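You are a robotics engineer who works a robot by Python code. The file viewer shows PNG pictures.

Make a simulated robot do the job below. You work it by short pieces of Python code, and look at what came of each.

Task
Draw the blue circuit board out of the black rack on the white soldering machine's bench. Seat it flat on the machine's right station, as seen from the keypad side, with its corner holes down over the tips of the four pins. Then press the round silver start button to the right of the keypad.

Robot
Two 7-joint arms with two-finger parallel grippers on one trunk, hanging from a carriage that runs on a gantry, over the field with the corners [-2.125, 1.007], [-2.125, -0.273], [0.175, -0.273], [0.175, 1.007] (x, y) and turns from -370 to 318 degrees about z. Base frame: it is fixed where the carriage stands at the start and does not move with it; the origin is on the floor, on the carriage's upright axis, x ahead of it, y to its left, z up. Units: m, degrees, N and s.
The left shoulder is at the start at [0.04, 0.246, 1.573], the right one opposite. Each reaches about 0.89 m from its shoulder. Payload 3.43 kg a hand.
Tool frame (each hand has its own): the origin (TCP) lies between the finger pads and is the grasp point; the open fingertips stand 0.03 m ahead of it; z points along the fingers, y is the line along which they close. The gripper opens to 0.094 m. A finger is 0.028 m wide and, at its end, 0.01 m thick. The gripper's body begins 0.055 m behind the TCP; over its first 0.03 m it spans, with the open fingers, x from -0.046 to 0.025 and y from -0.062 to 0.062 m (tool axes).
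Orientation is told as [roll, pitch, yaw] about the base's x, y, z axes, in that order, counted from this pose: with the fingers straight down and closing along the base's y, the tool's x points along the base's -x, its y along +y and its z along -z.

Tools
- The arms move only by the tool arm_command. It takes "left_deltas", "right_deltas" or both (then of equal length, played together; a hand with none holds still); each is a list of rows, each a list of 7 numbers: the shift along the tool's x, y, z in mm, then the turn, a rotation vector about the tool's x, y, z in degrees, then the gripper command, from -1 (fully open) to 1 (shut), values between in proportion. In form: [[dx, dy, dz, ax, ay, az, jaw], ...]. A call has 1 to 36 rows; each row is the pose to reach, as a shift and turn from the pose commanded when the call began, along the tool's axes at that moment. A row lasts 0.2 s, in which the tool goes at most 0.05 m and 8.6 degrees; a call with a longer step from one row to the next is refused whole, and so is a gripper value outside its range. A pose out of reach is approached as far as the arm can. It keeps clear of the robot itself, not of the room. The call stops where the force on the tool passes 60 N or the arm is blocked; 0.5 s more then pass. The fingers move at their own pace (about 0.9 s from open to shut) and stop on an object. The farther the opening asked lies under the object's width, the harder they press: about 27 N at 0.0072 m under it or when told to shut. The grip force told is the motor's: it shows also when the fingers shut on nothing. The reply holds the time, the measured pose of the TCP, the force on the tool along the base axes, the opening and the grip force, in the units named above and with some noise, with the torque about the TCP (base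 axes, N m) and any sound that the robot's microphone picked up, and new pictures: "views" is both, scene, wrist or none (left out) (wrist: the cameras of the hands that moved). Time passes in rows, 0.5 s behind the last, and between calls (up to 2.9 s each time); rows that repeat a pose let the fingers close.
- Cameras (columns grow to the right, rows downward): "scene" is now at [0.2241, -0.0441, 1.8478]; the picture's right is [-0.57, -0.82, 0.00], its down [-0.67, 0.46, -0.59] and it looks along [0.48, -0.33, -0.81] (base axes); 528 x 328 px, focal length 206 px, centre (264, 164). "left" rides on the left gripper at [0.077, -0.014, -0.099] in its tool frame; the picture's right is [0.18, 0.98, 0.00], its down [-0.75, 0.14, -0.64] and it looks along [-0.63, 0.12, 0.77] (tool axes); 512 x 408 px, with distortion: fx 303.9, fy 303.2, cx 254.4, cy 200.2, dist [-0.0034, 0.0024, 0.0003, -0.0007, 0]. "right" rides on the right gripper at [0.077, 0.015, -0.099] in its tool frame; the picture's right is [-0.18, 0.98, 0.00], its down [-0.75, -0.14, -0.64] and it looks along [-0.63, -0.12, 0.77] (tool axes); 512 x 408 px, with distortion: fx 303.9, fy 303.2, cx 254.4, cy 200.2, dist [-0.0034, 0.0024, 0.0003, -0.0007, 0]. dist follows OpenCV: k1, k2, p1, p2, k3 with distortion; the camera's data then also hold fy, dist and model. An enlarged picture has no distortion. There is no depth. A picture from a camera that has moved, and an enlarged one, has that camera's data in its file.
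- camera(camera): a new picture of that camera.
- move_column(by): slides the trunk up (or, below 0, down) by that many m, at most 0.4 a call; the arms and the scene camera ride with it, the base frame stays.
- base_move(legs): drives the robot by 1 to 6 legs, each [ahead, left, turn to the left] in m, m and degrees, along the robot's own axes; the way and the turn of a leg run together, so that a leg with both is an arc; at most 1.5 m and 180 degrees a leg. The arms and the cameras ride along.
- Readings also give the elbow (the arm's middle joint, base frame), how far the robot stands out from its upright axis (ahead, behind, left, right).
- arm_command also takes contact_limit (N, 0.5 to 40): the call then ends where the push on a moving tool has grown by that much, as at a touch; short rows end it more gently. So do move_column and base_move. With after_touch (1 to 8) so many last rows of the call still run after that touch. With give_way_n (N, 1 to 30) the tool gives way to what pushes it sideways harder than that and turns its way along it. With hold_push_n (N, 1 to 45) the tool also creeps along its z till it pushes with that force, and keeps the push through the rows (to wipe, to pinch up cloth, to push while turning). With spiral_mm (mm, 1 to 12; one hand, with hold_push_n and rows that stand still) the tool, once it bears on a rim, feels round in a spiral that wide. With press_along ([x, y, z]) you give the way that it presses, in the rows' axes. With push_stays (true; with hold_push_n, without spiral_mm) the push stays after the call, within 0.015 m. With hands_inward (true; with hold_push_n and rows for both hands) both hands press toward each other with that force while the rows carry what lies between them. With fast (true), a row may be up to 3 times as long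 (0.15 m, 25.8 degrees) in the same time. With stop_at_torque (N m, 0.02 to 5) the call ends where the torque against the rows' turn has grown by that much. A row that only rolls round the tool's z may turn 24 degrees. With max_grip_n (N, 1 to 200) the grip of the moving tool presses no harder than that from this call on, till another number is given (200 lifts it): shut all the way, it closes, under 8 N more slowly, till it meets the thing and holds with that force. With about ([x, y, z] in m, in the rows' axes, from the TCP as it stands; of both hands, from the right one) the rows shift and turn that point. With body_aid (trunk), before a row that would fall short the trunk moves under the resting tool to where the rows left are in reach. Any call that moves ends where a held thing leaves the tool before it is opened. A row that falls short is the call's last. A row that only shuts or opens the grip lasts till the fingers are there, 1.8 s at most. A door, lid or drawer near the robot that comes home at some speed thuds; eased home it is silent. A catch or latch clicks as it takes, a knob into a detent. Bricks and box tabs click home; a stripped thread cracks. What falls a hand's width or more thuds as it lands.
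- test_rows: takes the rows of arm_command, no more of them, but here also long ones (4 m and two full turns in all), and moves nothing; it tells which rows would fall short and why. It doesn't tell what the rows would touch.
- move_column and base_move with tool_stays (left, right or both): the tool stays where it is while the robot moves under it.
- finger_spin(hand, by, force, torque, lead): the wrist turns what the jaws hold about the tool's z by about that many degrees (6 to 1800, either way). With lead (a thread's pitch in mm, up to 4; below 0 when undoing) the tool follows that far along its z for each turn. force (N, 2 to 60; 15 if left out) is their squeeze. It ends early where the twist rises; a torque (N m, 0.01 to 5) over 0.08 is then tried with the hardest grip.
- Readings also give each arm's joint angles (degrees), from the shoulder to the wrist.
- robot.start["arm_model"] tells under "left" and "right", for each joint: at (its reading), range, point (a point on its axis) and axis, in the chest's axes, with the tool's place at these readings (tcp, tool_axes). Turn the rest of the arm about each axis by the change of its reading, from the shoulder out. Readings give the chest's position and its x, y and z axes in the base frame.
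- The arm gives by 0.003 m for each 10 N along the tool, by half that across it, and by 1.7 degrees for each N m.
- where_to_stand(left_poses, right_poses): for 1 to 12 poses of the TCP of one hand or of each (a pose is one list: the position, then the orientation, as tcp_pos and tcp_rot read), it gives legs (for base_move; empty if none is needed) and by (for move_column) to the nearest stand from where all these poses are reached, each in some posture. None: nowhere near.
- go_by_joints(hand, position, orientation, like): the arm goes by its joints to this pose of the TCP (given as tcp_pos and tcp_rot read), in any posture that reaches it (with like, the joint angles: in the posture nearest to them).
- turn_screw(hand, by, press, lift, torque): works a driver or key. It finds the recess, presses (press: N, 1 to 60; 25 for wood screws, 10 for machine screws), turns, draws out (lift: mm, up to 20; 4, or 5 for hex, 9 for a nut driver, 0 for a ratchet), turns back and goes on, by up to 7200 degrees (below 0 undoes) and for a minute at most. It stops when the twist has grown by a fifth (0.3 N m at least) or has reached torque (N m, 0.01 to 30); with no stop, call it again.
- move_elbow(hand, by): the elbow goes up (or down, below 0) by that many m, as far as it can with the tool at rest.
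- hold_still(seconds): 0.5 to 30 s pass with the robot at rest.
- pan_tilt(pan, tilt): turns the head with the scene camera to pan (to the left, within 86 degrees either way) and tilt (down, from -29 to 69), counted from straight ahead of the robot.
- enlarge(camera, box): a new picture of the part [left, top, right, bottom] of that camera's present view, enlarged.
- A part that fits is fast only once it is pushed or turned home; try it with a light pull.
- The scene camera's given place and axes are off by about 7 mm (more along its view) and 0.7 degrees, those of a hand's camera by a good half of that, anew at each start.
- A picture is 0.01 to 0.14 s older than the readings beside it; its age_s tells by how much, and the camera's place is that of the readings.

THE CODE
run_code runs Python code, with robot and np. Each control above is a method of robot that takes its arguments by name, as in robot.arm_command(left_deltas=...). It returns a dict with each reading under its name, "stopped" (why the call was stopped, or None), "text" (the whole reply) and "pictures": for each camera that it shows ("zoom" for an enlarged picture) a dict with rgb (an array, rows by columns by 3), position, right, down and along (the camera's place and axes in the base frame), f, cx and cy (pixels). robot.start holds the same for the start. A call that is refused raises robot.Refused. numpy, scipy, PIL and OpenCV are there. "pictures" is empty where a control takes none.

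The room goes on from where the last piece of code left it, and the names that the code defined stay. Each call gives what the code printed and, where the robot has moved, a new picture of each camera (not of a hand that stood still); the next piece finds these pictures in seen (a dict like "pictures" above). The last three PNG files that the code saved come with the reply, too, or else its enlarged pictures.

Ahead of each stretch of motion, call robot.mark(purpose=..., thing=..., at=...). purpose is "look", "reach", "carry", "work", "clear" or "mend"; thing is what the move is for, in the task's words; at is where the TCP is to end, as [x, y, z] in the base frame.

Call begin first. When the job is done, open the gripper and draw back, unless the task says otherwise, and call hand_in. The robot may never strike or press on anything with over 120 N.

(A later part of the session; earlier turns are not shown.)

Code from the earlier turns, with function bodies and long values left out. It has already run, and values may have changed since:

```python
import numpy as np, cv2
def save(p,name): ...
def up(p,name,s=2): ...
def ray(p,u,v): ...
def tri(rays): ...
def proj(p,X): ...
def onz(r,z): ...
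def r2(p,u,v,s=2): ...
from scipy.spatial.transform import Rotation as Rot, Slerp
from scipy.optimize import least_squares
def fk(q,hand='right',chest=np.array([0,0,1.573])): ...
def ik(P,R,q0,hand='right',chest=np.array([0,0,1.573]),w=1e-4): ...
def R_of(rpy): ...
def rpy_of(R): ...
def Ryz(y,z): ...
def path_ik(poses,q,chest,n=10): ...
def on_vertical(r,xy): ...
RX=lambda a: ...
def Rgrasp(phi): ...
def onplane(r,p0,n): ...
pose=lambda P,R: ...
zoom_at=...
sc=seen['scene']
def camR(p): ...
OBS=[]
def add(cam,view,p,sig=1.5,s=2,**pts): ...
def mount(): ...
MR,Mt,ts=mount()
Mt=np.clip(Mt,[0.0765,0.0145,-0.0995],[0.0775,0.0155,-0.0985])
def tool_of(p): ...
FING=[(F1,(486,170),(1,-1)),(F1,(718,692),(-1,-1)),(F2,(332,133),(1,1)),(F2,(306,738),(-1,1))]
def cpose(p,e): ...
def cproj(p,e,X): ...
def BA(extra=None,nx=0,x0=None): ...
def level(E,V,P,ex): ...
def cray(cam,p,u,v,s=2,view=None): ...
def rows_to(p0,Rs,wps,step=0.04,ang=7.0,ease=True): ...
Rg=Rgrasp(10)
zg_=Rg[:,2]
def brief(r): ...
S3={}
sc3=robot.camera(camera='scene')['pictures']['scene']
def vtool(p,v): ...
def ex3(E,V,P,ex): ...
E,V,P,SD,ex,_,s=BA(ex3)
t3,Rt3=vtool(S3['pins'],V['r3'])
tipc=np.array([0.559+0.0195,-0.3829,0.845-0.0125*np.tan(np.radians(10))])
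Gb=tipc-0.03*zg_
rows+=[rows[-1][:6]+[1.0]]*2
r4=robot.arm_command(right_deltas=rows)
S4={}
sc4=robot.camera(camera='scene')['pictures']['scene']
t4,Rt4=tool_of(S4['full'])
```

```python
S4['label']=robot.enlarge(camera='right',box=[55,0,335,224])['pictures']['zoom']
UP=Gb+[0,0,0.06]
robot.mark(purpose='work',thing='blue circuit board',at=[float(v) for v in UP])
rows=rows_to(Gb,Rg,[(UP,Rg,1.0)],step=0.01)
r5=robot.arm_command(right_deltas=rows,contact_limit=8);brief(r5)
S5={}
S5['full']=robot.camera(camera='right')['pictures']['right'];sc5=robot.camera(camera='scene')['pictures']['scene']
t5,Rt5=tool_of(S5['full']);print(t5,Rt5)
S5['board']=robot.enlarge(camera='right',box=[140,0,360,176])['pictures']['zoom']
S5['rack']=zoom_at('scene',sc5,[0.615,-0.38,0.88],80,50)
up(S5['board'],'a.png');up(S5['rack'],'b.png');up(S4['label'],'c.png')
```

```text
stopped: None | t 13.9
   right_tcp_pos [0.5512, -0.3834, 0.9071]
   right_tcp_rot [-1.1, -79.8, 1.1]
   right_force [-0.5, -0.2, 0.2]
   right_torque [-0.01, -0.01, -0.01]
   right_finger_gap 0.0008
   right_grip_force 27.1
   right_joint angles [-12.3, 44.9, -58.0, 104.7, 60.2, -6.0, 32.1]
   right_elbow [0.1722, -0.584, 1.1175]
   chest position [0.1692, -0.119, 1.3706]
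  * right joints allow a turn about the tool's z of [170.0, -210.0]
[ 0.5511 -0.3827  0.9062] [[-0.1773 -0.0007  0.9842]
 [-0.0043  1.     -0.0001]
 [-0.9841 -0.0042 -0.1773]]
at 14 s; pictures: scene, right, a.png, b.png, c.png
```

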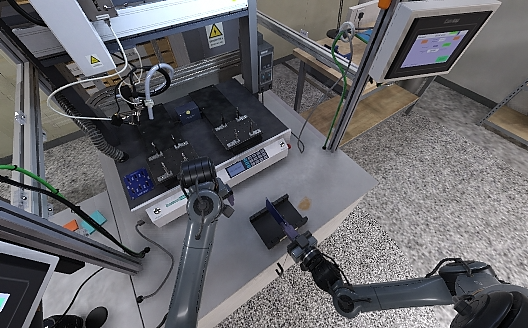

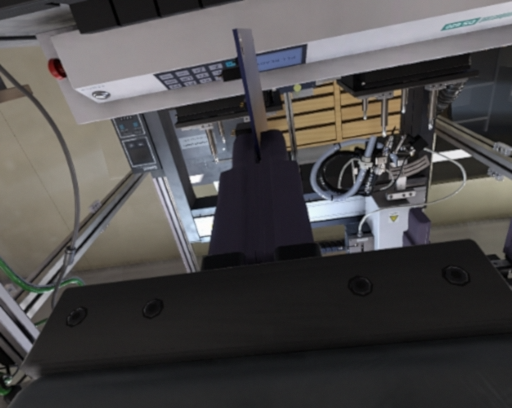

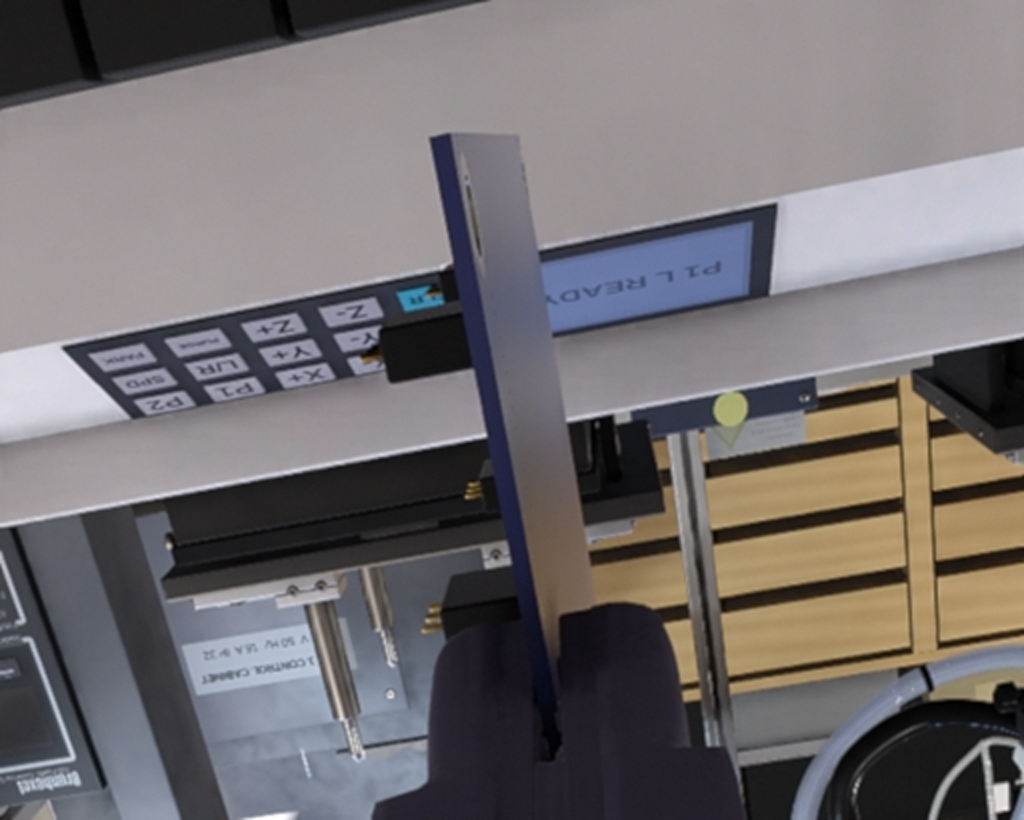

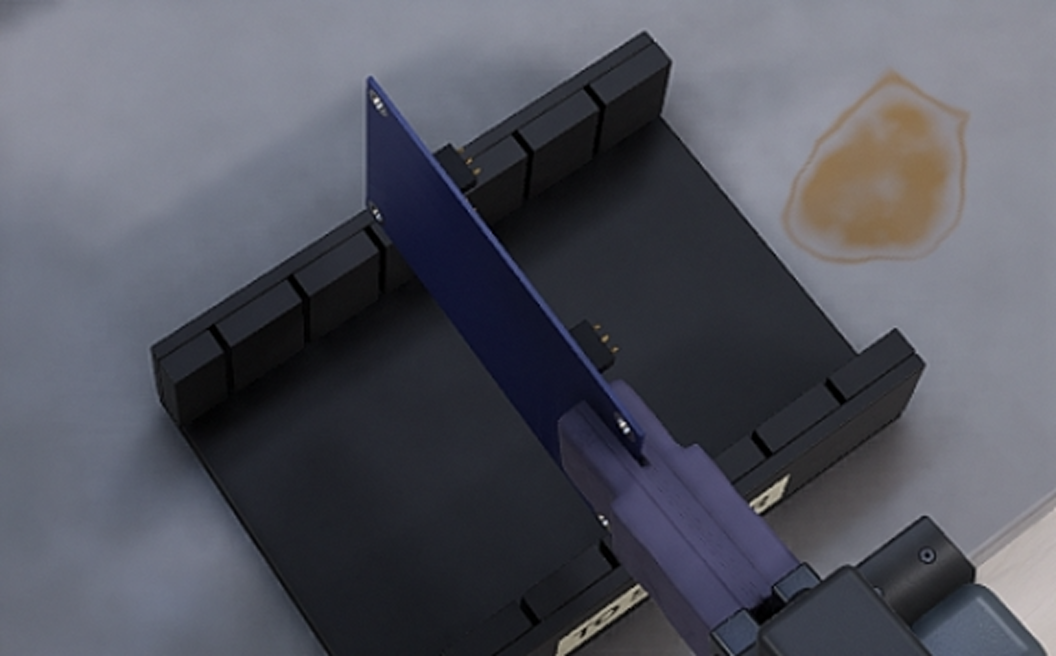

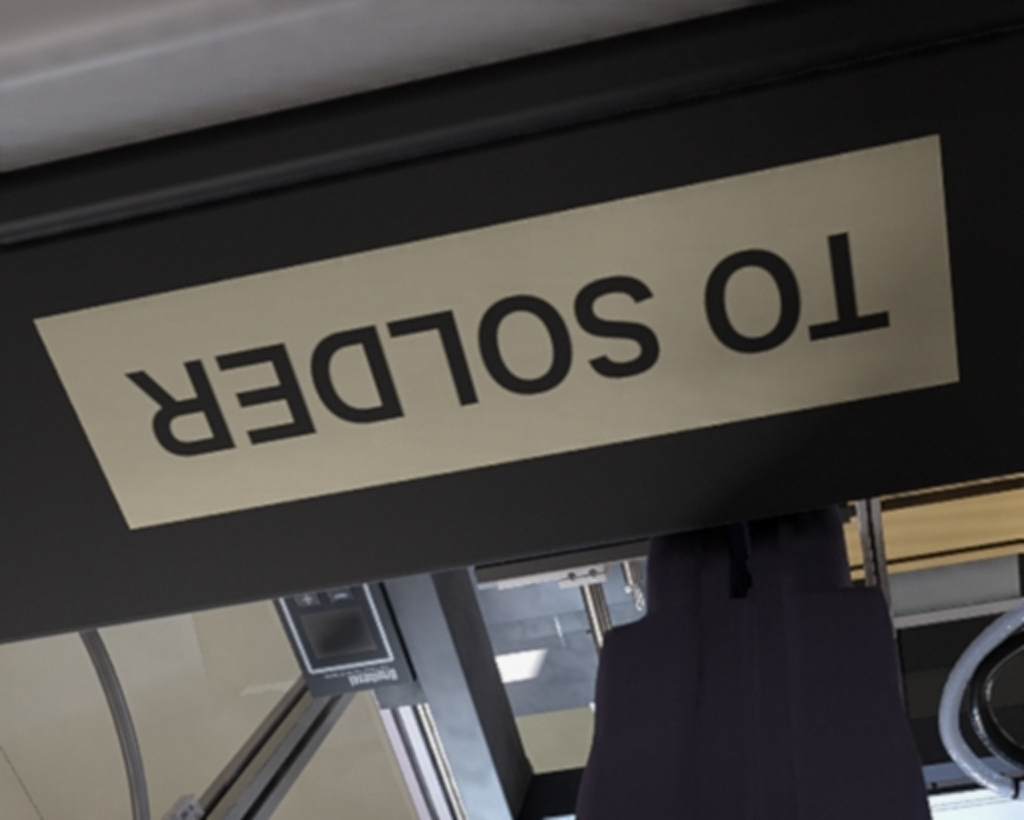

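```python
S5['pins']=robot.enlarge(camera='right',box=[165,105,250,173])['pictures']['zoom']
S5['btn']=robot.enlarge(camera='right',box=[60,40,185,140])['pictures']['zoom']
S5['corner']=robot.enlarge(camera='right',box=[205,20,290,88])['pictures']['zoom']
up(S5['pins'],'a.png');up(S5['btn'],'b.png');up(S5['corner'],'c.png')
for nm,keys in (('pins',['tFR','tBR','hFR','hBR']),('btn',['btn','eT','kT','eF','kF'])):
    print(nm,{k:(cproj(S5[nm],E['right'],P[k])*2+.5).round() for k in keys})
for p in (sc,sc3,sc4,sc5): print(p['position'],p['along'])
```

```text
pins {'tFR': array([626., 727.]), 'tBR': array([713., 479.]), 'hFR': array([593., 599.]), 'hBR': array([687., 367.])}
btn {'btn': array([344., 473.]), 'eT': array([315., 525.]), 'kT': array([884., 422.]), 'eF': array([117., 421.]), 'kF': array([757., 294.])}
[ 0.3925 -0.1625  1.6466] [ 0.4844 -0.3309 -0.8099]
[ 0.3929 -0.1627  1.6479] [ 0.4842 -0.3308 -0.81  ]
[ 0.393  -0.1627  1.6464] [ 0.4843 -0.3307 -0.81  ]
[ 0.393  -0.1626  1.6464] [ 0.4842 -0.3307 -0.81  ]
at 14 s; pictures: a.png, b.png, c.png
```

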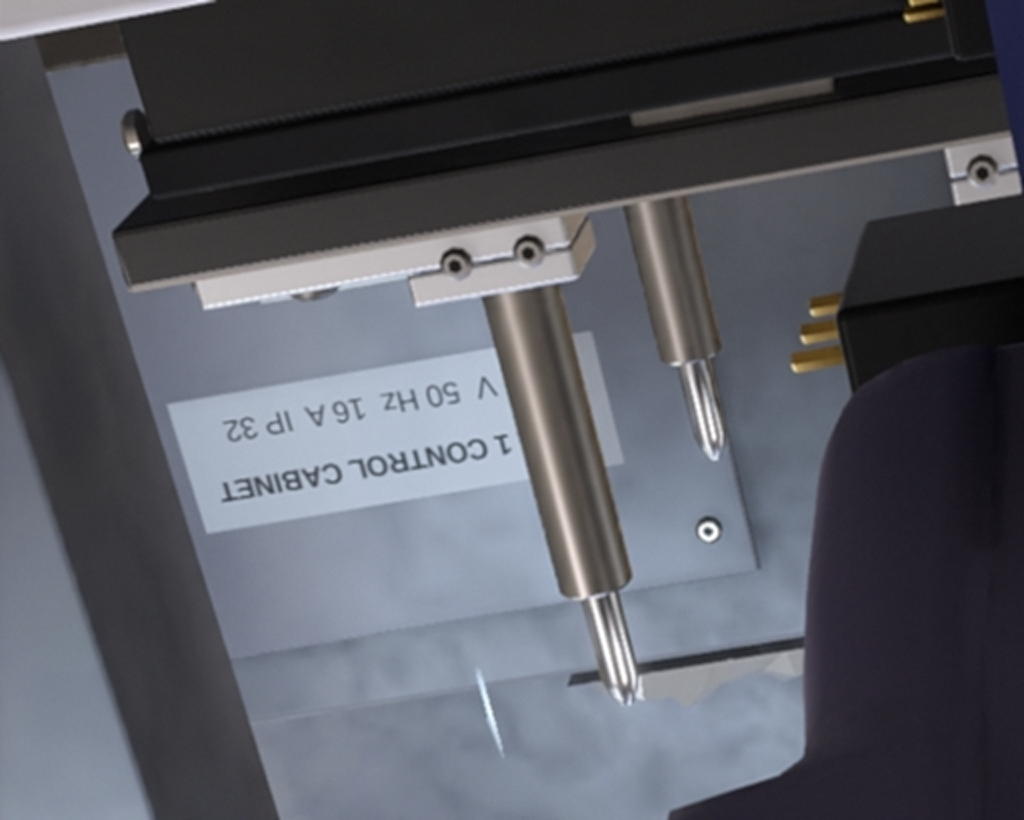

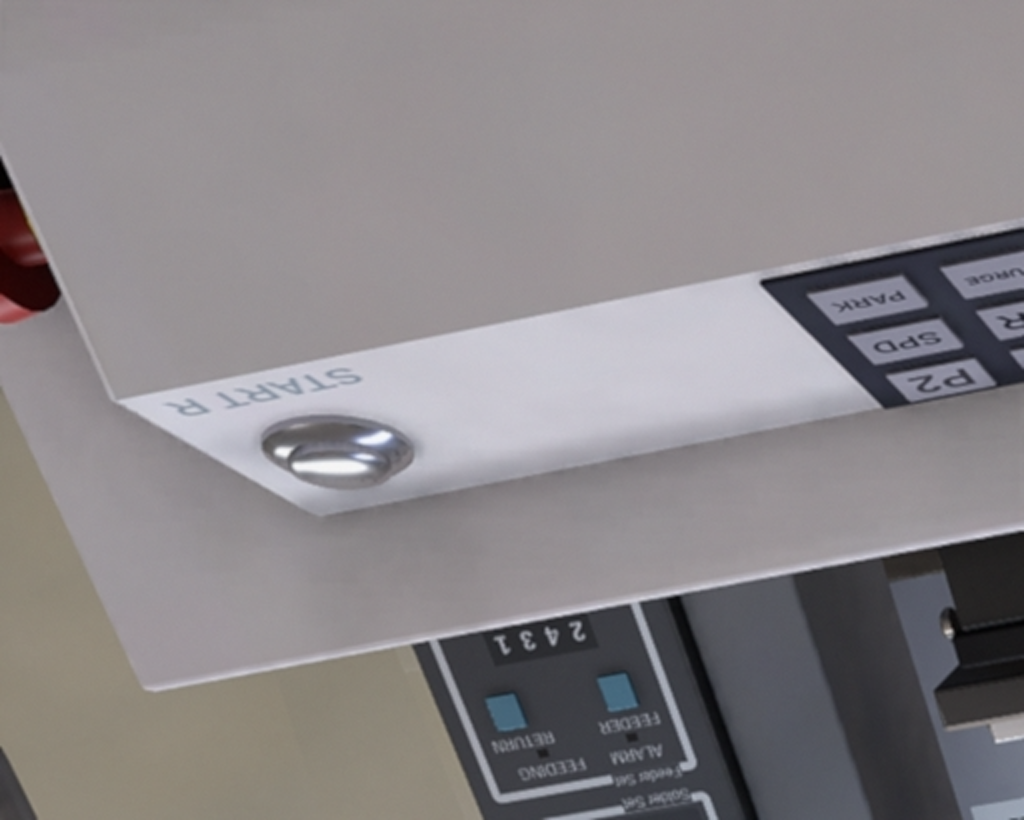

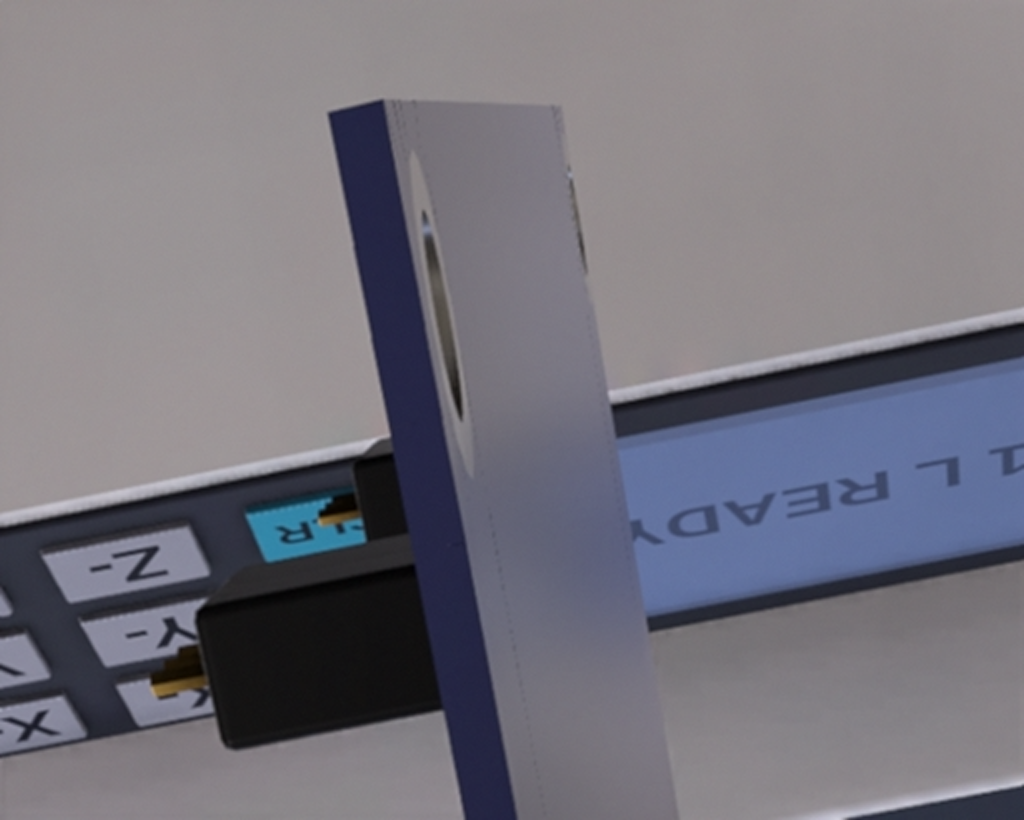

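```python
import inspect
add('right','r4',S4['label'],L1=(132,529),L2=(959,381),L3=(939,134),L4=(34,320))
add('right','r5',S5['pins'],sig=2.5,tFR=(628,706),tBR=(714,461),hFR=(597,586),hBR=(691,355),pFR=(130,290))
add('right','r5',S5['btn'],sig=3,eT=(321,517),eF=(115,402),kT=(884,408),kF=(760,282),btn=(340,468))
add('scene','s4',S4['rack'],NRt=(913,285),FLt=(139,270),L1=(776,396))
add('scene','s5',S5['rack'],NRt=(925,363),FLt=(151,348),FRt=(645,30),L1=(788,474))
VS=lambda v: np.array([.8,.8,.8,.1,.1,.1]) if v[0]!='s' else np.array([.2,.2,.2,.02,.02,.02])
def BA(extra=None,nx=0,x0=None):
    names=sorted({o[3] for o in OBS});views=sorted({o[1] for o in OBS});cams=['scene','right','left']
    X0=np.array([P[n] if n in P else tri([ray(o[2],o[4],o[5]) for o in OBS if o[3]==n])[0] for n in names])
    def unpack(x):
        E=dict(zip(cams,x[:18].reshape(3,6)));i=18
        V=dict(zip(views,x[i:i+6*len(views)].reshape(-1,6)));i+=6*len(views)
        fg=x[i:i+3];i+=3
        Q=dict(zip(names,X0+x[i:i+3*len(names)].reshape(-1,3)*1e-3));i+=3*len(names)
        return E,V,fg,Q,x[i:]
    def f(x):
        E,V,fg,Q,ex=unpack(x);r=[];cache={}
        for cam,view,p,n,u,v,sg in OBS:
            if view not in cache: cache[view]=cpose(p,E[cam]+V[view])
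            o,R=cache[view];d=R.T@(Q[n]-o)
            r+=[(p['cx']+p['f']*d[0]/d[2]-u)/sg,(p['cy']+p['f']*d[1]/d[2]-v)/sg]
        for p,(u,v),(sx,sy) in FING:
            t,Rt=tool_of(p);X=t+Rt@np.array([sx*(14+fg[0]),sy*(47+fg[1]),30+fg[2]])*1e-3
            r+=list((cproj(p,E['right'],X)-[u/2-.25,v/2-.25])/2.5)
        r+=list(fg/np.array([0.5,1.5,0.7]))
        for c in cams: r+=list(E[c]/(np.array([5,5,7,.5,.5,.5])*(1 if c=='scene' else .6)))
        for v in views: r+=list(V[v]/VS(v))
        if extra: r+=list(extra(E,V,Q,ex))
        return np.array(r)
    x=np.r_[np.zeros(18+6*len(views)+3+3*len(names)),x0 if x0 is not None else np.zeros(nx)]
    s=least_squares(f,x,max_nfev=8)
    s=least_squares(f,s.x,loss='soft_l1',f_scale=2,max_nfev=15)
    sd=np.sqrt(np.diag(np.linalg.pinv(s.jac.T@s.jac)))
    E,V,fg,Q,ex=unpack(s.x);i=18+6*len(views)+3
    SD=dict(zip(names,sd[i:i+3*len(names)].reshape(-1,3)))
    res=s.fun[:2*len(OBS)].reshape(-1,2)
    print('rms',np.sqrt((res**2).mean()),'bad',[(o[1],o[3],r.round(1)) for o,r in zip(OBS,res) if np.abs(r).max()>2.5],'fg',fg)
    for j,c in enumerate(cams[:2]): print(c,E[c].round(2),sd[6*j:6*j+6].round(2))
    return E,V,Q,SD,ex,sd[len(sd)-len(ex):],s
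RB0=Rg.T@np.c_[[1,0,0],[0,0,1],[0,-1,0]];tB0=Rg.T@(np.array([0.624,-0.3829,0.8325])-Gb)
def inhand(ex): return tB0+RB0@ex[:3]*1e-3,RB0@Rot.from_rotvec(np.radians(ex[3:6])).as_matrix()
HP={'r4':S4['full'],'r5':S5['full']}
BO=[]
def addb(cam,view,hv,p,sig,lst):
    for X,px in lst: BO.append((cam,view,hv,p,np.array(X)*1e-3,np.array(px,float),sig))
addb('right','r5','r5',S5['corner'],3,[((-65,-45,.8),(329,113)),((-65,-45,-.8),(384,99)),((65,-45,-.8),(562,106)),((-59,-39,-.8),(443,315))])
addb('scene','s5','r5',S5['rack'],2,[((-65,45,0),(641,432)),((65,45,0),(370,75)),((59,39,-.8),(376,101)),((59,-39,-.8),(375,211)),((-59,39,-.8),(623,426))])
addb('scene','s4','r4',S4['rack'],2,[((-65,45,0),(614,426)),((65,45,0),(360,85))])
def boardpose(V,ex,hv):
    t,Rt=vtool(HP[hv],V[hv]);tb,Rb=inhand(ex);return t+Rt@tb,Rt@Rb
def bres(E,V,ex):
    r=[];bp={hv:boardpose(V,ex,hv) for hv in {b[2] for b in BO}}
    for cam,view,hv,p,X,px,sig in BO:
        t,R=bp[hv];r+=list((cproj(p,E[cam]+V[view],t+R@X)*2+.5-px)/sig)
    return r
def ex5(E,V,Q,ex):
    return ex3(E,V,Q,ex)+bres(E,V,ex)+list(ex[:6]/[2,2,.3,.3,.3,1])
import time;T=time.time()
E,V,P,SD,ex,exsd,s=BA(ex5,6);print(time.time()-T)
print('inhand',ex,exsd,np.round(bres(E,V,ex),1))
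for k in ('tFL','tFR','tBL','tBR','hFL','hFR','hBL','hBR','btn','eT','eF','kT','kF','bN','bF'): print(k,P[k],SD[k].round(1))
print({k:v.round(2) for k,v in V.items() if k[0]=='r'})
def station():
    c=np.mean([P[k] for k in ('hFL','hFR','hBL','hBR','tFL','tFR','tBL','tBR')],0);c[2]=np.mean([P['h'+k][2] for k in ('FL','FR','BL','BR')])
    a=sum(P[j+'BL']+P[j+'BR']-P[j+'FL']-P[j+'FR'] for j in 'th');b=sum(P[j+'BL']+P[j+'FL']-P[j+'BR']-P[j+'FR'] for j in 'th')
    yaw=(np.arctan2(a[1],a[0])*118**2+np.arctan2(-b[0],b[1])*78**2)/(118**2+78**2)
    return c,Rot.from_euler('z',yaw).as_matrix(),np.degrees(yaw)
cS,RS,yw=station();print(cS,yw)
tb,Rb=inhand(ex);Rp=RS@Rb.T;SEAT=cS+[0,0,0.0008]-Rp@tb;print(SEAT,rpy_of(Rp))
HOV=SEAT+[0,0,0.034]
def curve(p0,Ra,ctrl,Rb_,n,jaw,r0=0.0,r1=1.0):
    """Bezier path with eased ends; the turn runs from r0 to r1 of the time"""
    from math import comb
    pts=np.array([p0]+list(ctrl));m=len(pts)-1;u=np.linspace(0,1,400)
    B=sum(comb(m,i)*(u**i*(1-u)**(m-i))[:,None]*pts[i] for i in range(m+1))
    L=np.r_[0,np.cumsum(np.linalg.norm(np.diff(B,axis=0),axis=1))]
    es=lambda t:0.35*t+0.65*(3*t*t-2*t**3)
    rv=Rot.from_matrix(Ra.T@Rb_).as_rotvec(degrees=True);rows=[]
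    for k in range(1,n+1):
        t=k/n;p=np.array([np.interp(es(t)*L[-1],L,B[:,j]) for j in range(3)])
        rows.append([float(v) for v in np.r_[Ra.T@(p-p0)*1000,rv*es(np.clip((t-r0)/(r1-r0),0,1)),jaw(t) if callable(jaw) else jaw]])
    return rows
rows=curve(UP,Rg,[UP+[0,0,0.12],[0.70,-0.44,1.10],HOV+[-0.03,0,0.035],HOV],Rp,22,1.0,0.1,0.85)
for r_ in rows:
    p=UP+Rg@np.array(r_[:3])*1e-3;R=Rg@Rot.from_rotvec(r_[3:6],degrees=True).as_matrix()
    cs=np.array([p+R@(tb+Rb@np.array([a,b,0])) for a in (-.065,.065) for b in (-.045,.045)])
    print(p.round(3),'cam',(p+R@Mt).round(3),'board xmax,zmin',cs[:,0].max().round(3),cs[:,2].min().round(3))
print(robot.test_rows(right_deltas=rows)['text'])
```

```text
rms 0.5618354326088196 bad [('s1', 'NLt', array([0.9, 3. ]))] fg [-0.3513  0.9382 -0.1739]
scene [ 9.1  -4.92 -0.9   0.2  -0.11  0.08] [1.45 1.41 1.23 0.08 0.08 0.08]
right [-4.34  0.66 -0.87  0.49 -0.    0.13] [0.25 0.46 0.64 0.1  0.08 0.07]
5.493732213973999
inhand [-0.2114 -0.8681 -0.0057  0.0884  0.0128  0.1711] [0.67   0.4169 0.1754 0.1917 0.1021 0.1243] [ 0.7 -0.6  0.2  0.2 -0.2  0.1 -1.   0.4  0.1  0.3 -1.2 -0.1  0.5 -0.1
  0.3  0.4  0.2 -0.9  0.5  1.  -1.3 -0.3]
tFL [ 0.9686 -0.4201  1.0497] [1.  0.9 1. ]
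tFR [ 0.9687 -0.498   1.0496] [1.  0.9 1. ]
tBL [ 1.0866 -0.4199  1.0497] [1.2 1.  1. ]
tBR [ 1.0868 -0.498   1.0497] [1.2 1.  1. ]
hFL [ 0.9685 -0.4198  1.0283] [1.  0.9 1. ]
hFR [ 0.9686 -0.4978  1.0284] [1.  0.9 1. ]
hBL [ 1.0866 -0.4197  1.0283] [1.2 1.  1. ]
hBR [ 1.0866 -0.4978  1.0284] [1.2 1.  1. ]
btn [ 0.8993 -0.6253  0.8898] [1.1 0.9 1. ]
eT [ 0.9226 -0.6473  0.9001] [1.1 0.9 1. ]
eF [ 0.8763 -0.6477  0.8711] [1.1 0.9 1. ]
kT [ 0.9218 -0.532   0.9003] [1.  0.8 1. ]
kF [ 0.8781 -0.532   0.8724] [1.  0.8 1. ]
bN [ 0.5592 -0.384   0.8769] [0.6 0.4 0.6]
bF [ 0.6889 -0.3841  0.8768] [0.8 0.6 0.6]
{'r0': array([-0.13,  0.43,  0.05, -0.05, -0.01,  0.05]), 'r1': array([-0.21,  0.37, -0.13, -0.05, -0.02,  0.01]), 'r2': array([ 0.82, -0.24,  0.16,  0.03, -0.02,  0.07]), 'r3': array([-0.42,  0.1 , -0.77,  0.18,  0.14, -0.18]), 'r4': array([ 0.13, -0.54,  0.58,  0.02, -0.03,  0.02]), 'r5': array([-0.12,  0.37, -0.55, -0.06, -0.01, -0.01])}
[ 1.0276 -0.4589  1.0283] 0.03807802837638002
[ 0.9528 -0.4423  1.0291] [-90.028    0.0848  79.867 ]
[ 0.549 -0.383  0.918] cam [ 0.438 -0.368  0.859] board xmax,zmin 0.689 0.856
[ 0.551 -0.384  0.931] cam [ 0.44  -0.369  0.872] board xmax,zmin 0.691 0.869
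[ 0.555 -0.385  0.947] cam [ 0.444 -0.372  0.887] board xmax,zmin 0.695 0.885
[ 0.563 -0.388  0.965] cam [ 0.452 -0.378  0.904] board xmax,zmin 0.703 0.903
[ 0.575 -0.391  0.983] cam [ 0.464 -0.387  0.922] board xmax,zmin 0.715 0.922
[ 0.591 -0.396  1.001] cam [ 0.48  -0.397  0.94 ] board xmax,zmin 0.731 0.941
[ 0.611 -0.401  1.017] cam [ 0.5   -0.408  0.957] board xmax,zmin 0.751 0.96
[ 0.633 -0.406  1.032] cam [ 0.522 -0.42   0.972] board xmax,zmin 0.773 0.977
[ 0.658 -0.411  1.044] cam [ 0.547 -0.432  0.987] board xmax,zmin 0.798 0.994
[ 0.685 -0.416  1.055] cam [ 0.574 -0.444  1.001] board xmax,zmin 0.825 1.009
[ 0.713 -0.421  1.064] cam [ 0.602 -0.456  1.014] board xmax,zmin 0.853 1.024
[ 0.741 -0.425  1.071] cam [ 0.63  -0.466  1.026] board xmax,zmin 0.881 1.037
[ 0.77  -0.429  1.077] cam [ 0.659 -0.475  1.037] board xmax,zmin 0.91 1.049
[ 0.798 -0.433  1.08 ] cam [ 0.687 -0.483  1.046] board xmax,zmin 0.938 1.059
[ 0.825 -0.435  1.083] cam [ 0.714 -0.489  1.054] board xmax,zmin 0.965 1.067
[ 0.851 -0.438  1.084] cam [ 0.74  -0.493  1.059] board xmax,zmin 0.991 1.074
[ 0.875 -0.439  1.083] cam [ 0.764 -0.497  1.063] board xmax,zmin 1.015 1.078
[ 0.897 -0.441  1.081] cam [ 0.786 -0.499  1.065] board xmax,zmin 1.037 1.08
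[ 0.917 -0.442  1.078] cam [ 0.806 -0.5    1.063] board xmax,zmin 1.056 1.078
[ 0.933 -0.442  1.074] cam [ 0.822 -0.501  1.059] board xmax,zmin 1.073 1.074
[ 0.945 -0.442  1.069] cam [ 0.834 -0.501  1.054] board xmax,zmin 1.085 1.069
[ 0.953 -0.442  1.063] cam [ 0.842 -0.501  1.048] board xmax,zmin 1.093 1.063
every row is in reach
at 14 s; pictures: scene
```

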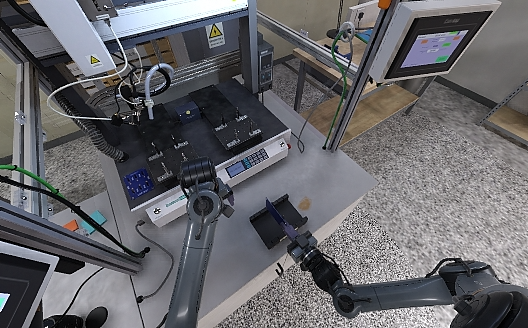

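```python
robot.mark(purpose='carry',thing='blue circuit board',at=[float(v) for v in SEAT])
r6=robot.arm_command(right_deltas=rows);brief(r6)
S6={}
S6['full']=robot.camera(camera='right')['pictures']['right'];sc6=robot.camera(camera='scene')['pictures']['scene']
t6,Rt6=tool_of(S6['full']);print(t6,HOV,Rot.from_matrix(Rt6@Rp.T).as_rotvec(degrees=True))
S6['pins']=robot.enlarge(camera='right',box=[210,0,410,160])['pictures']['zoom']
S6['st']=zoom_at('scene',sc6,[1.024,-0.445,1.035],64,40)
up(S6['pins'],'a.png');up(S6['st'],'b.png')
```

```text
stopped: None | t 18.8
   right_tcp_pos [0.9552, -0.4421, 1.0615]
   right_tcp_rot [-89.8, 0.1, 79.6]
   right_force [-0.7, 0.6, 0.0]
   right_torque [0.01, 0.03, 0.01]
   right_finger_gap 0.0008
   right_grip_force 27.3
   right_joint angles [43.2, 26.4, -57.9, 54.9, 33.7, -16.0, -37.7]
   right_elbow [0.4396, -0.4888, 1.1544]
   chest position [0.1691, -0.1191, 1.3706]
  * right joints allow a turn about the tool's z of [310.0, -210.0]
[ 0.9535 -0.4415  1.0611] [ 0.9528 -0.4423  1.0631] [ 0.0224  0.2285 -0.1142]
at 19 s; pictures: scene, right, a.png, b.png
```

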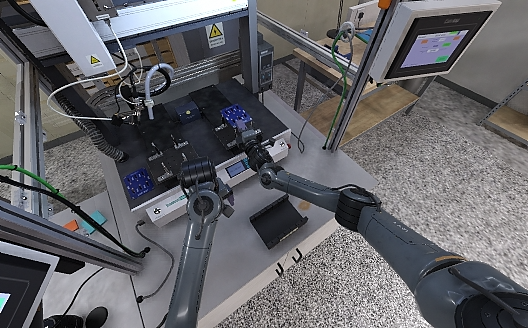

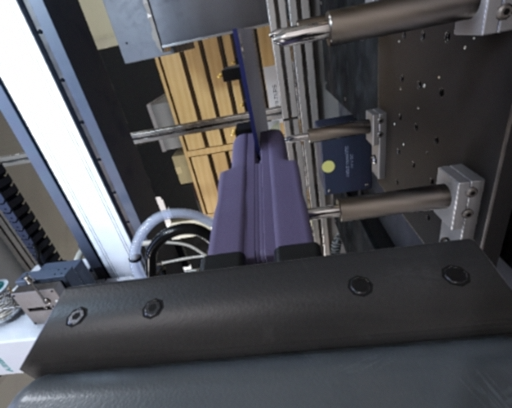

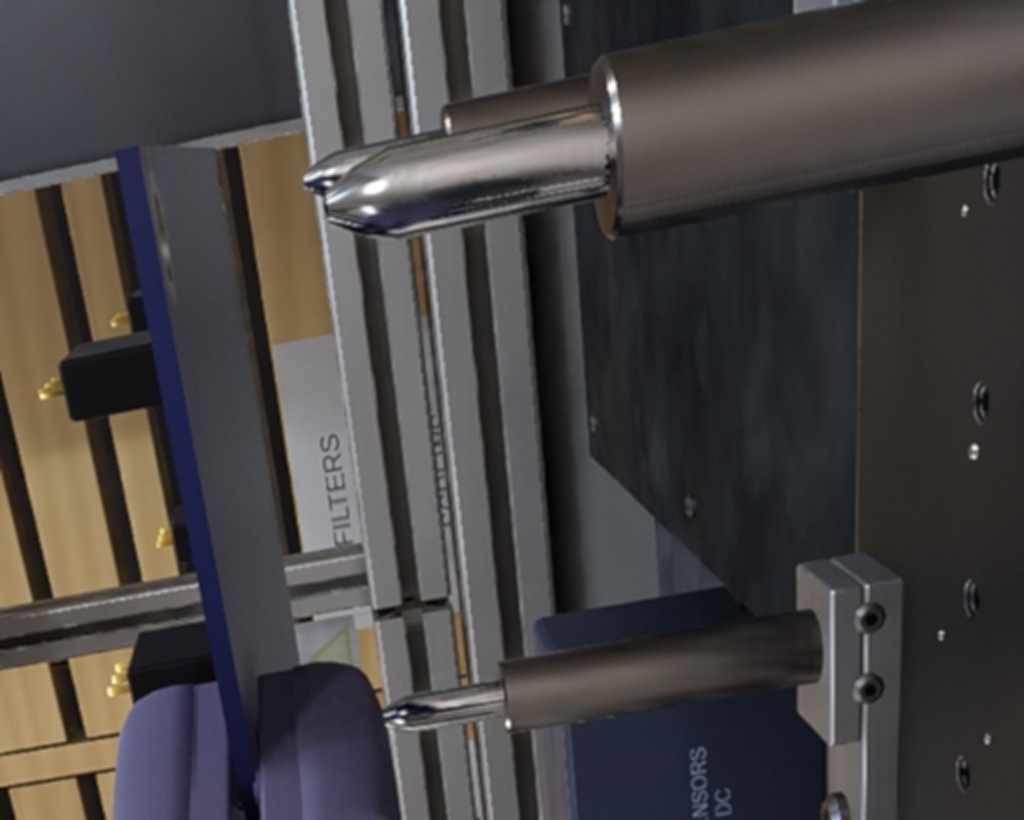

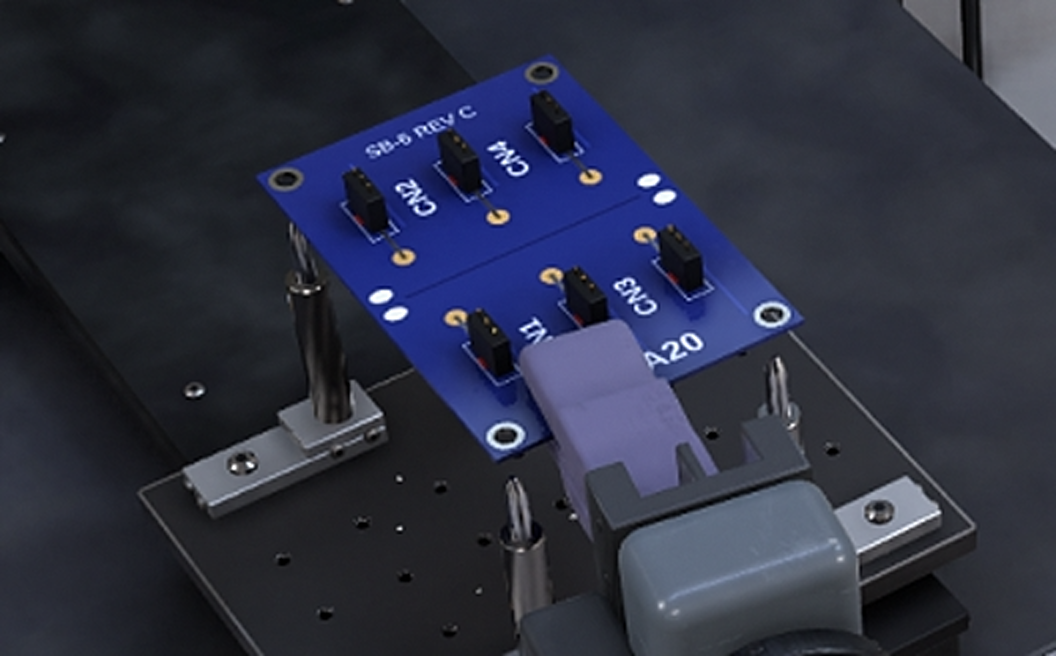

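```python
S6['fr']=robot.enlarge(camera='right',box=[225,0,345,96])['pictures']['zoom']
S6['fl']=robot.enlarge(camera='right',box=[270,118,410,230])['pictures']['zoom']
S6['st2']=zoom_at('scene',sc6,[1.024,-0.457,1.055],50,33)
up(S6['fr'],'a.png');up(S6['fl'],'b.png');up(S6['st2'],'c.png')
```

```text
at 19 s; pictures: a.png, b.png, c.png
```

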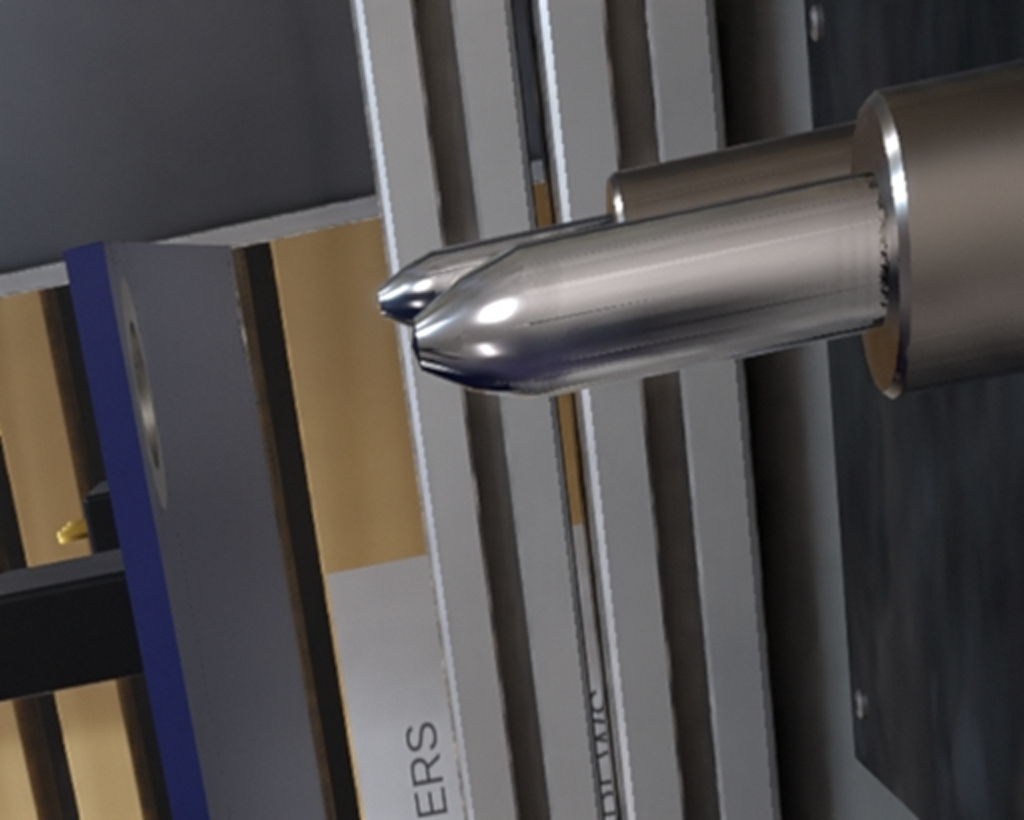

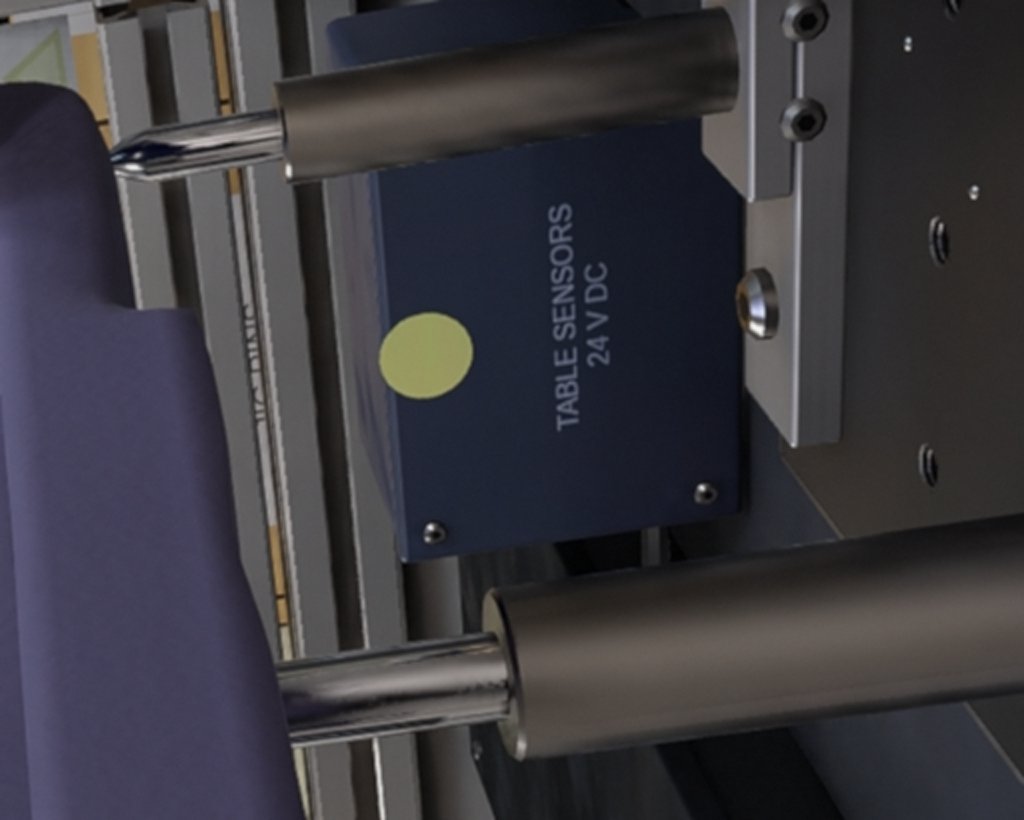

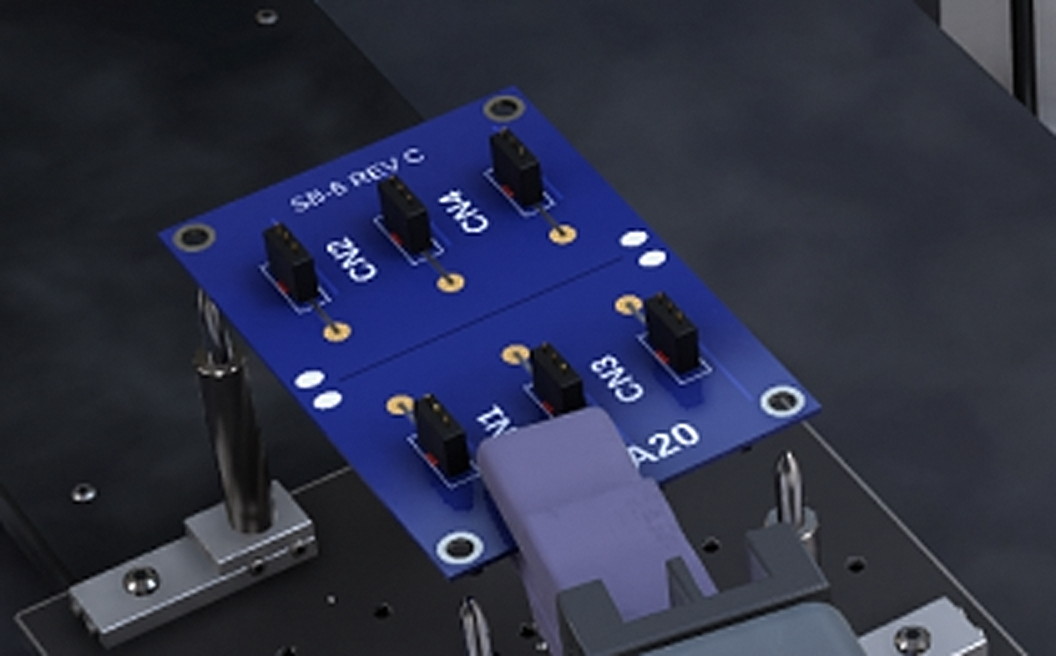

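```python
OBS[:]=[(o[:5]+(o[5]+0.9,)+o[6:]) if (o[0]=='scene' and o[3] in('tFL','tFR','tBL','tBR')) else o for o in OBS]
add('right','r6',S6['fr'],sig=3,tFR=(418,345),tBR=(380,302),hFR=(880,245))
add('right','r6',S6['fl'],sig=2.5,tBL=(112,162),hBL=(282,133),hFL=(503,673))
add('scene','s6',S6['st2'],sig=2,tFR=(788,454),tFL=(470,600),hBL=(219,361),sBL=(141,580),sFR=(912,640),pBL=(15,617))
add('scene','s6',S6['st'],sig=2,hFL=(522,535),pFR=(975,524))
HP['r6']=S6['full']
addb('right','r6','r6',S6['fr'],2.5,[((-65,-45,.8),(65,252)),((-65,-45,-.8),(103,241)),((65,-45,-.8),(231,247)),((-59,-39,-.8),(145,396))])
addb('scene','s6','r6',S6['st2'],1.2,[((59,39,.8),(194,237)),((59,-39,.8),(504,108)),((-59,-39,.8),(782,401)),((-59,39,.8),(459,548))])
E,V,P,SD,ex,exsd,s=BA(ex5,6)
print('inhand',ex,exsd,np.round(bres(E,V,ex),1));print('V',V['r6'],V['s6'])
print([(o[3],((cproj(o[2],E[o[0]]+V[o[1]],P[o[3]])-o[4:6])*2).round(1)) for o in OBS if o[1] in('r6','s6')])
cS,RS,yw=station();print(cS,yw)
tB,RB=boardpose(V,ex,'r6');print('board',tB,Rot.from_matrix(RB).as_rotvec(degrees=True))
for k,(a,b) in dict(FL=(-59,39),FR=(-59,-39),BL=(59,39),BR=(59,-39)).items():
    h=tB+RB@np.array([a,b,-.8])*1e-3;print(k,((h-P['t'+k])*1000).round(2),((h-P['h'+k])*1000).round(2))
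print('btn',P['btn'],P['eT'],P['eF'],P['kT'],P['kF'])
```

```text
rms 0.5916762288410985 bad [('s1', 'NLt', array([1. , 3.2])), ('s1', 'hFR', array([ 0.6, -2.5])), ('r6', 'tBL', array([-2.7,  0. ]))] fg [-0.3138  1.0819 -0.0159]
scene [ 8.32 -5.15 -0.8   0.17 -0.08  0.06] [1.28 1.24 0.97 0.07 0.07 0.06]
right [-4.28  0.69 -1.19  0.51 -0.03  0.09] [0.22 0.4  0.57 0.08 0.07 0.06]
inhand [-0.0823 -1.067  -0.0325  0.0514  0.0196  0.1505] [0.5795 0.3754 0.1546 0.1568 0.0834 0.0878] [ 0.8 -0.4  0.1  0.4  0.2  0.2 -1.   0.3  0.   0.2 -1.3 -0.   0.3 -0.1
  0.2  0.4  0.2 -1.   0.3  0.8 -1.5 -0.4  0.3 -0.6  0.2  0.6 -0.7 -0.1
 -0.9 -0.4 -0.1 -0.1 -0.1  0.3  0.1  0.4  0.2 -0.1]
V [-0.298  -0.3524 -0.2084 -0.014  -0.0681 -0.0866] [-0.0683 -0.0368 -0.0119  0.0066 -0.0116  0.0011]
[('tFR', array([-2.7, -1.2])), ('tBR', array([-1.4,  0.4])), ('hFR', array([2.6, 1.3])), ('tBL', array([-6.6,  0.1])), ('hBL', array([2.4, 0.7])), ('hFL', array([ 2.5, -0.8])), ('tFR', array([-1.1, -0.6])), ('tFL', array([-0.6, -1. ])), ('hBL', array([ 0.4, -1. ])), ('sBL', array([-0.4,  0.2])), ('sFR', array([ 0.7, -1.1])), ('pBL', array([ 0.2, -1.4])), ('hFL', array([-0.9,  1.2])), ('pFR', array([-0.6,  1.4]))]
[ 1.0274 -0.4586  1.0282] 0.06274748626170788
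board [ 1.0283 -0.4589  1.0613] [-0.0561  0.1326 -0.1026]
FL [ 1.09 -0.03 11.93] [ 1.12 -0.25 32.38]
FR [ 0.79 -0.17 12.22] [ 0.76 -0.13 32.48]
BL [ 1.04 -0.43 11.82] [ 1.13 -0.58 32.18]
BR [ 0.73 -0.31 11.8 ] [ 0.91 -0.44 32.37]
btn [ 0.8992 -0.6253  0.8894] [ 0.9225 -0.6472  0.8996] [ 0.8762 -0.6477  0.8707] [ 0.9218 -0.5319  0.8999] [ 0.878  -0.5319  0.8719]
at 19 s; pictures: none, as the robot has not moved
```

```python
def target_tool(h):
    tb,Rb=inhand(ex);R=RS@Rb.T;return cS+[0,0,0.0008+h]-R@tb,R
tc_,Rc_=vtool(HP['r6'],V['r6'])
Tt,Rt_=target_tool(0.0195)
robot.mark(purpose='carry',thing='blue circuit board',at=[float(v) for v in target_tool(0)[0]])
rows=rows_to(tc_,Rc_,[(Tt+[0,0,0.006],Rt_,1.0),(Tt,Rt_,1.0)],step=0.0035,ease=False)
r7=robot.arm_command(right_deltas=rows,contact_limit=4);brief(r7)
S7={}
S7['full']=robot.camera(camera='right')['pictures']['right'];sc7=robot.camera(camera='scene')['pictures']['scene']
S7['fr']=robot.enlarge(camera='right',box=[215,0,335,96])['pictures']['zoom']
S7['fl']=robot.enlarge(camera='right',box=[270,118,410,230])['pictures']['zoom']
S7['st']=zoom_at('scene',sc7,[1.024,-0.457,1.042],50,33)
up(S7['fr'],'a.png');up(S7['fl'],'b.png');up(S7['st'],'c.png')
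```

```text
stopped: None | t 20.1
   right_tcp_pos [0.9547, -0.4422, 1.0475]
   right_tcp_rot [-89.8, 0.2, 79.6]
   right_force [-0.4, -0.6, -1.0]
   right_torque [-0.01, 0.04, -0.01]
   right_finger_gap 0.0008
   right_grip_force 26.6
   right_joint angles [42.9, 25.0, -58.0, 51.9, 34.2, -14.1, -37.1]
   right_elbow [0.4384, -0.4855, 1.1512]
   chest position [0.1692, -0.1191, 1.3706]
  * right joints allow a turn about the tool's z of [360.0, -210.0]
at 20 s; pictures: scene, right, a.png, b.png, c.png
```

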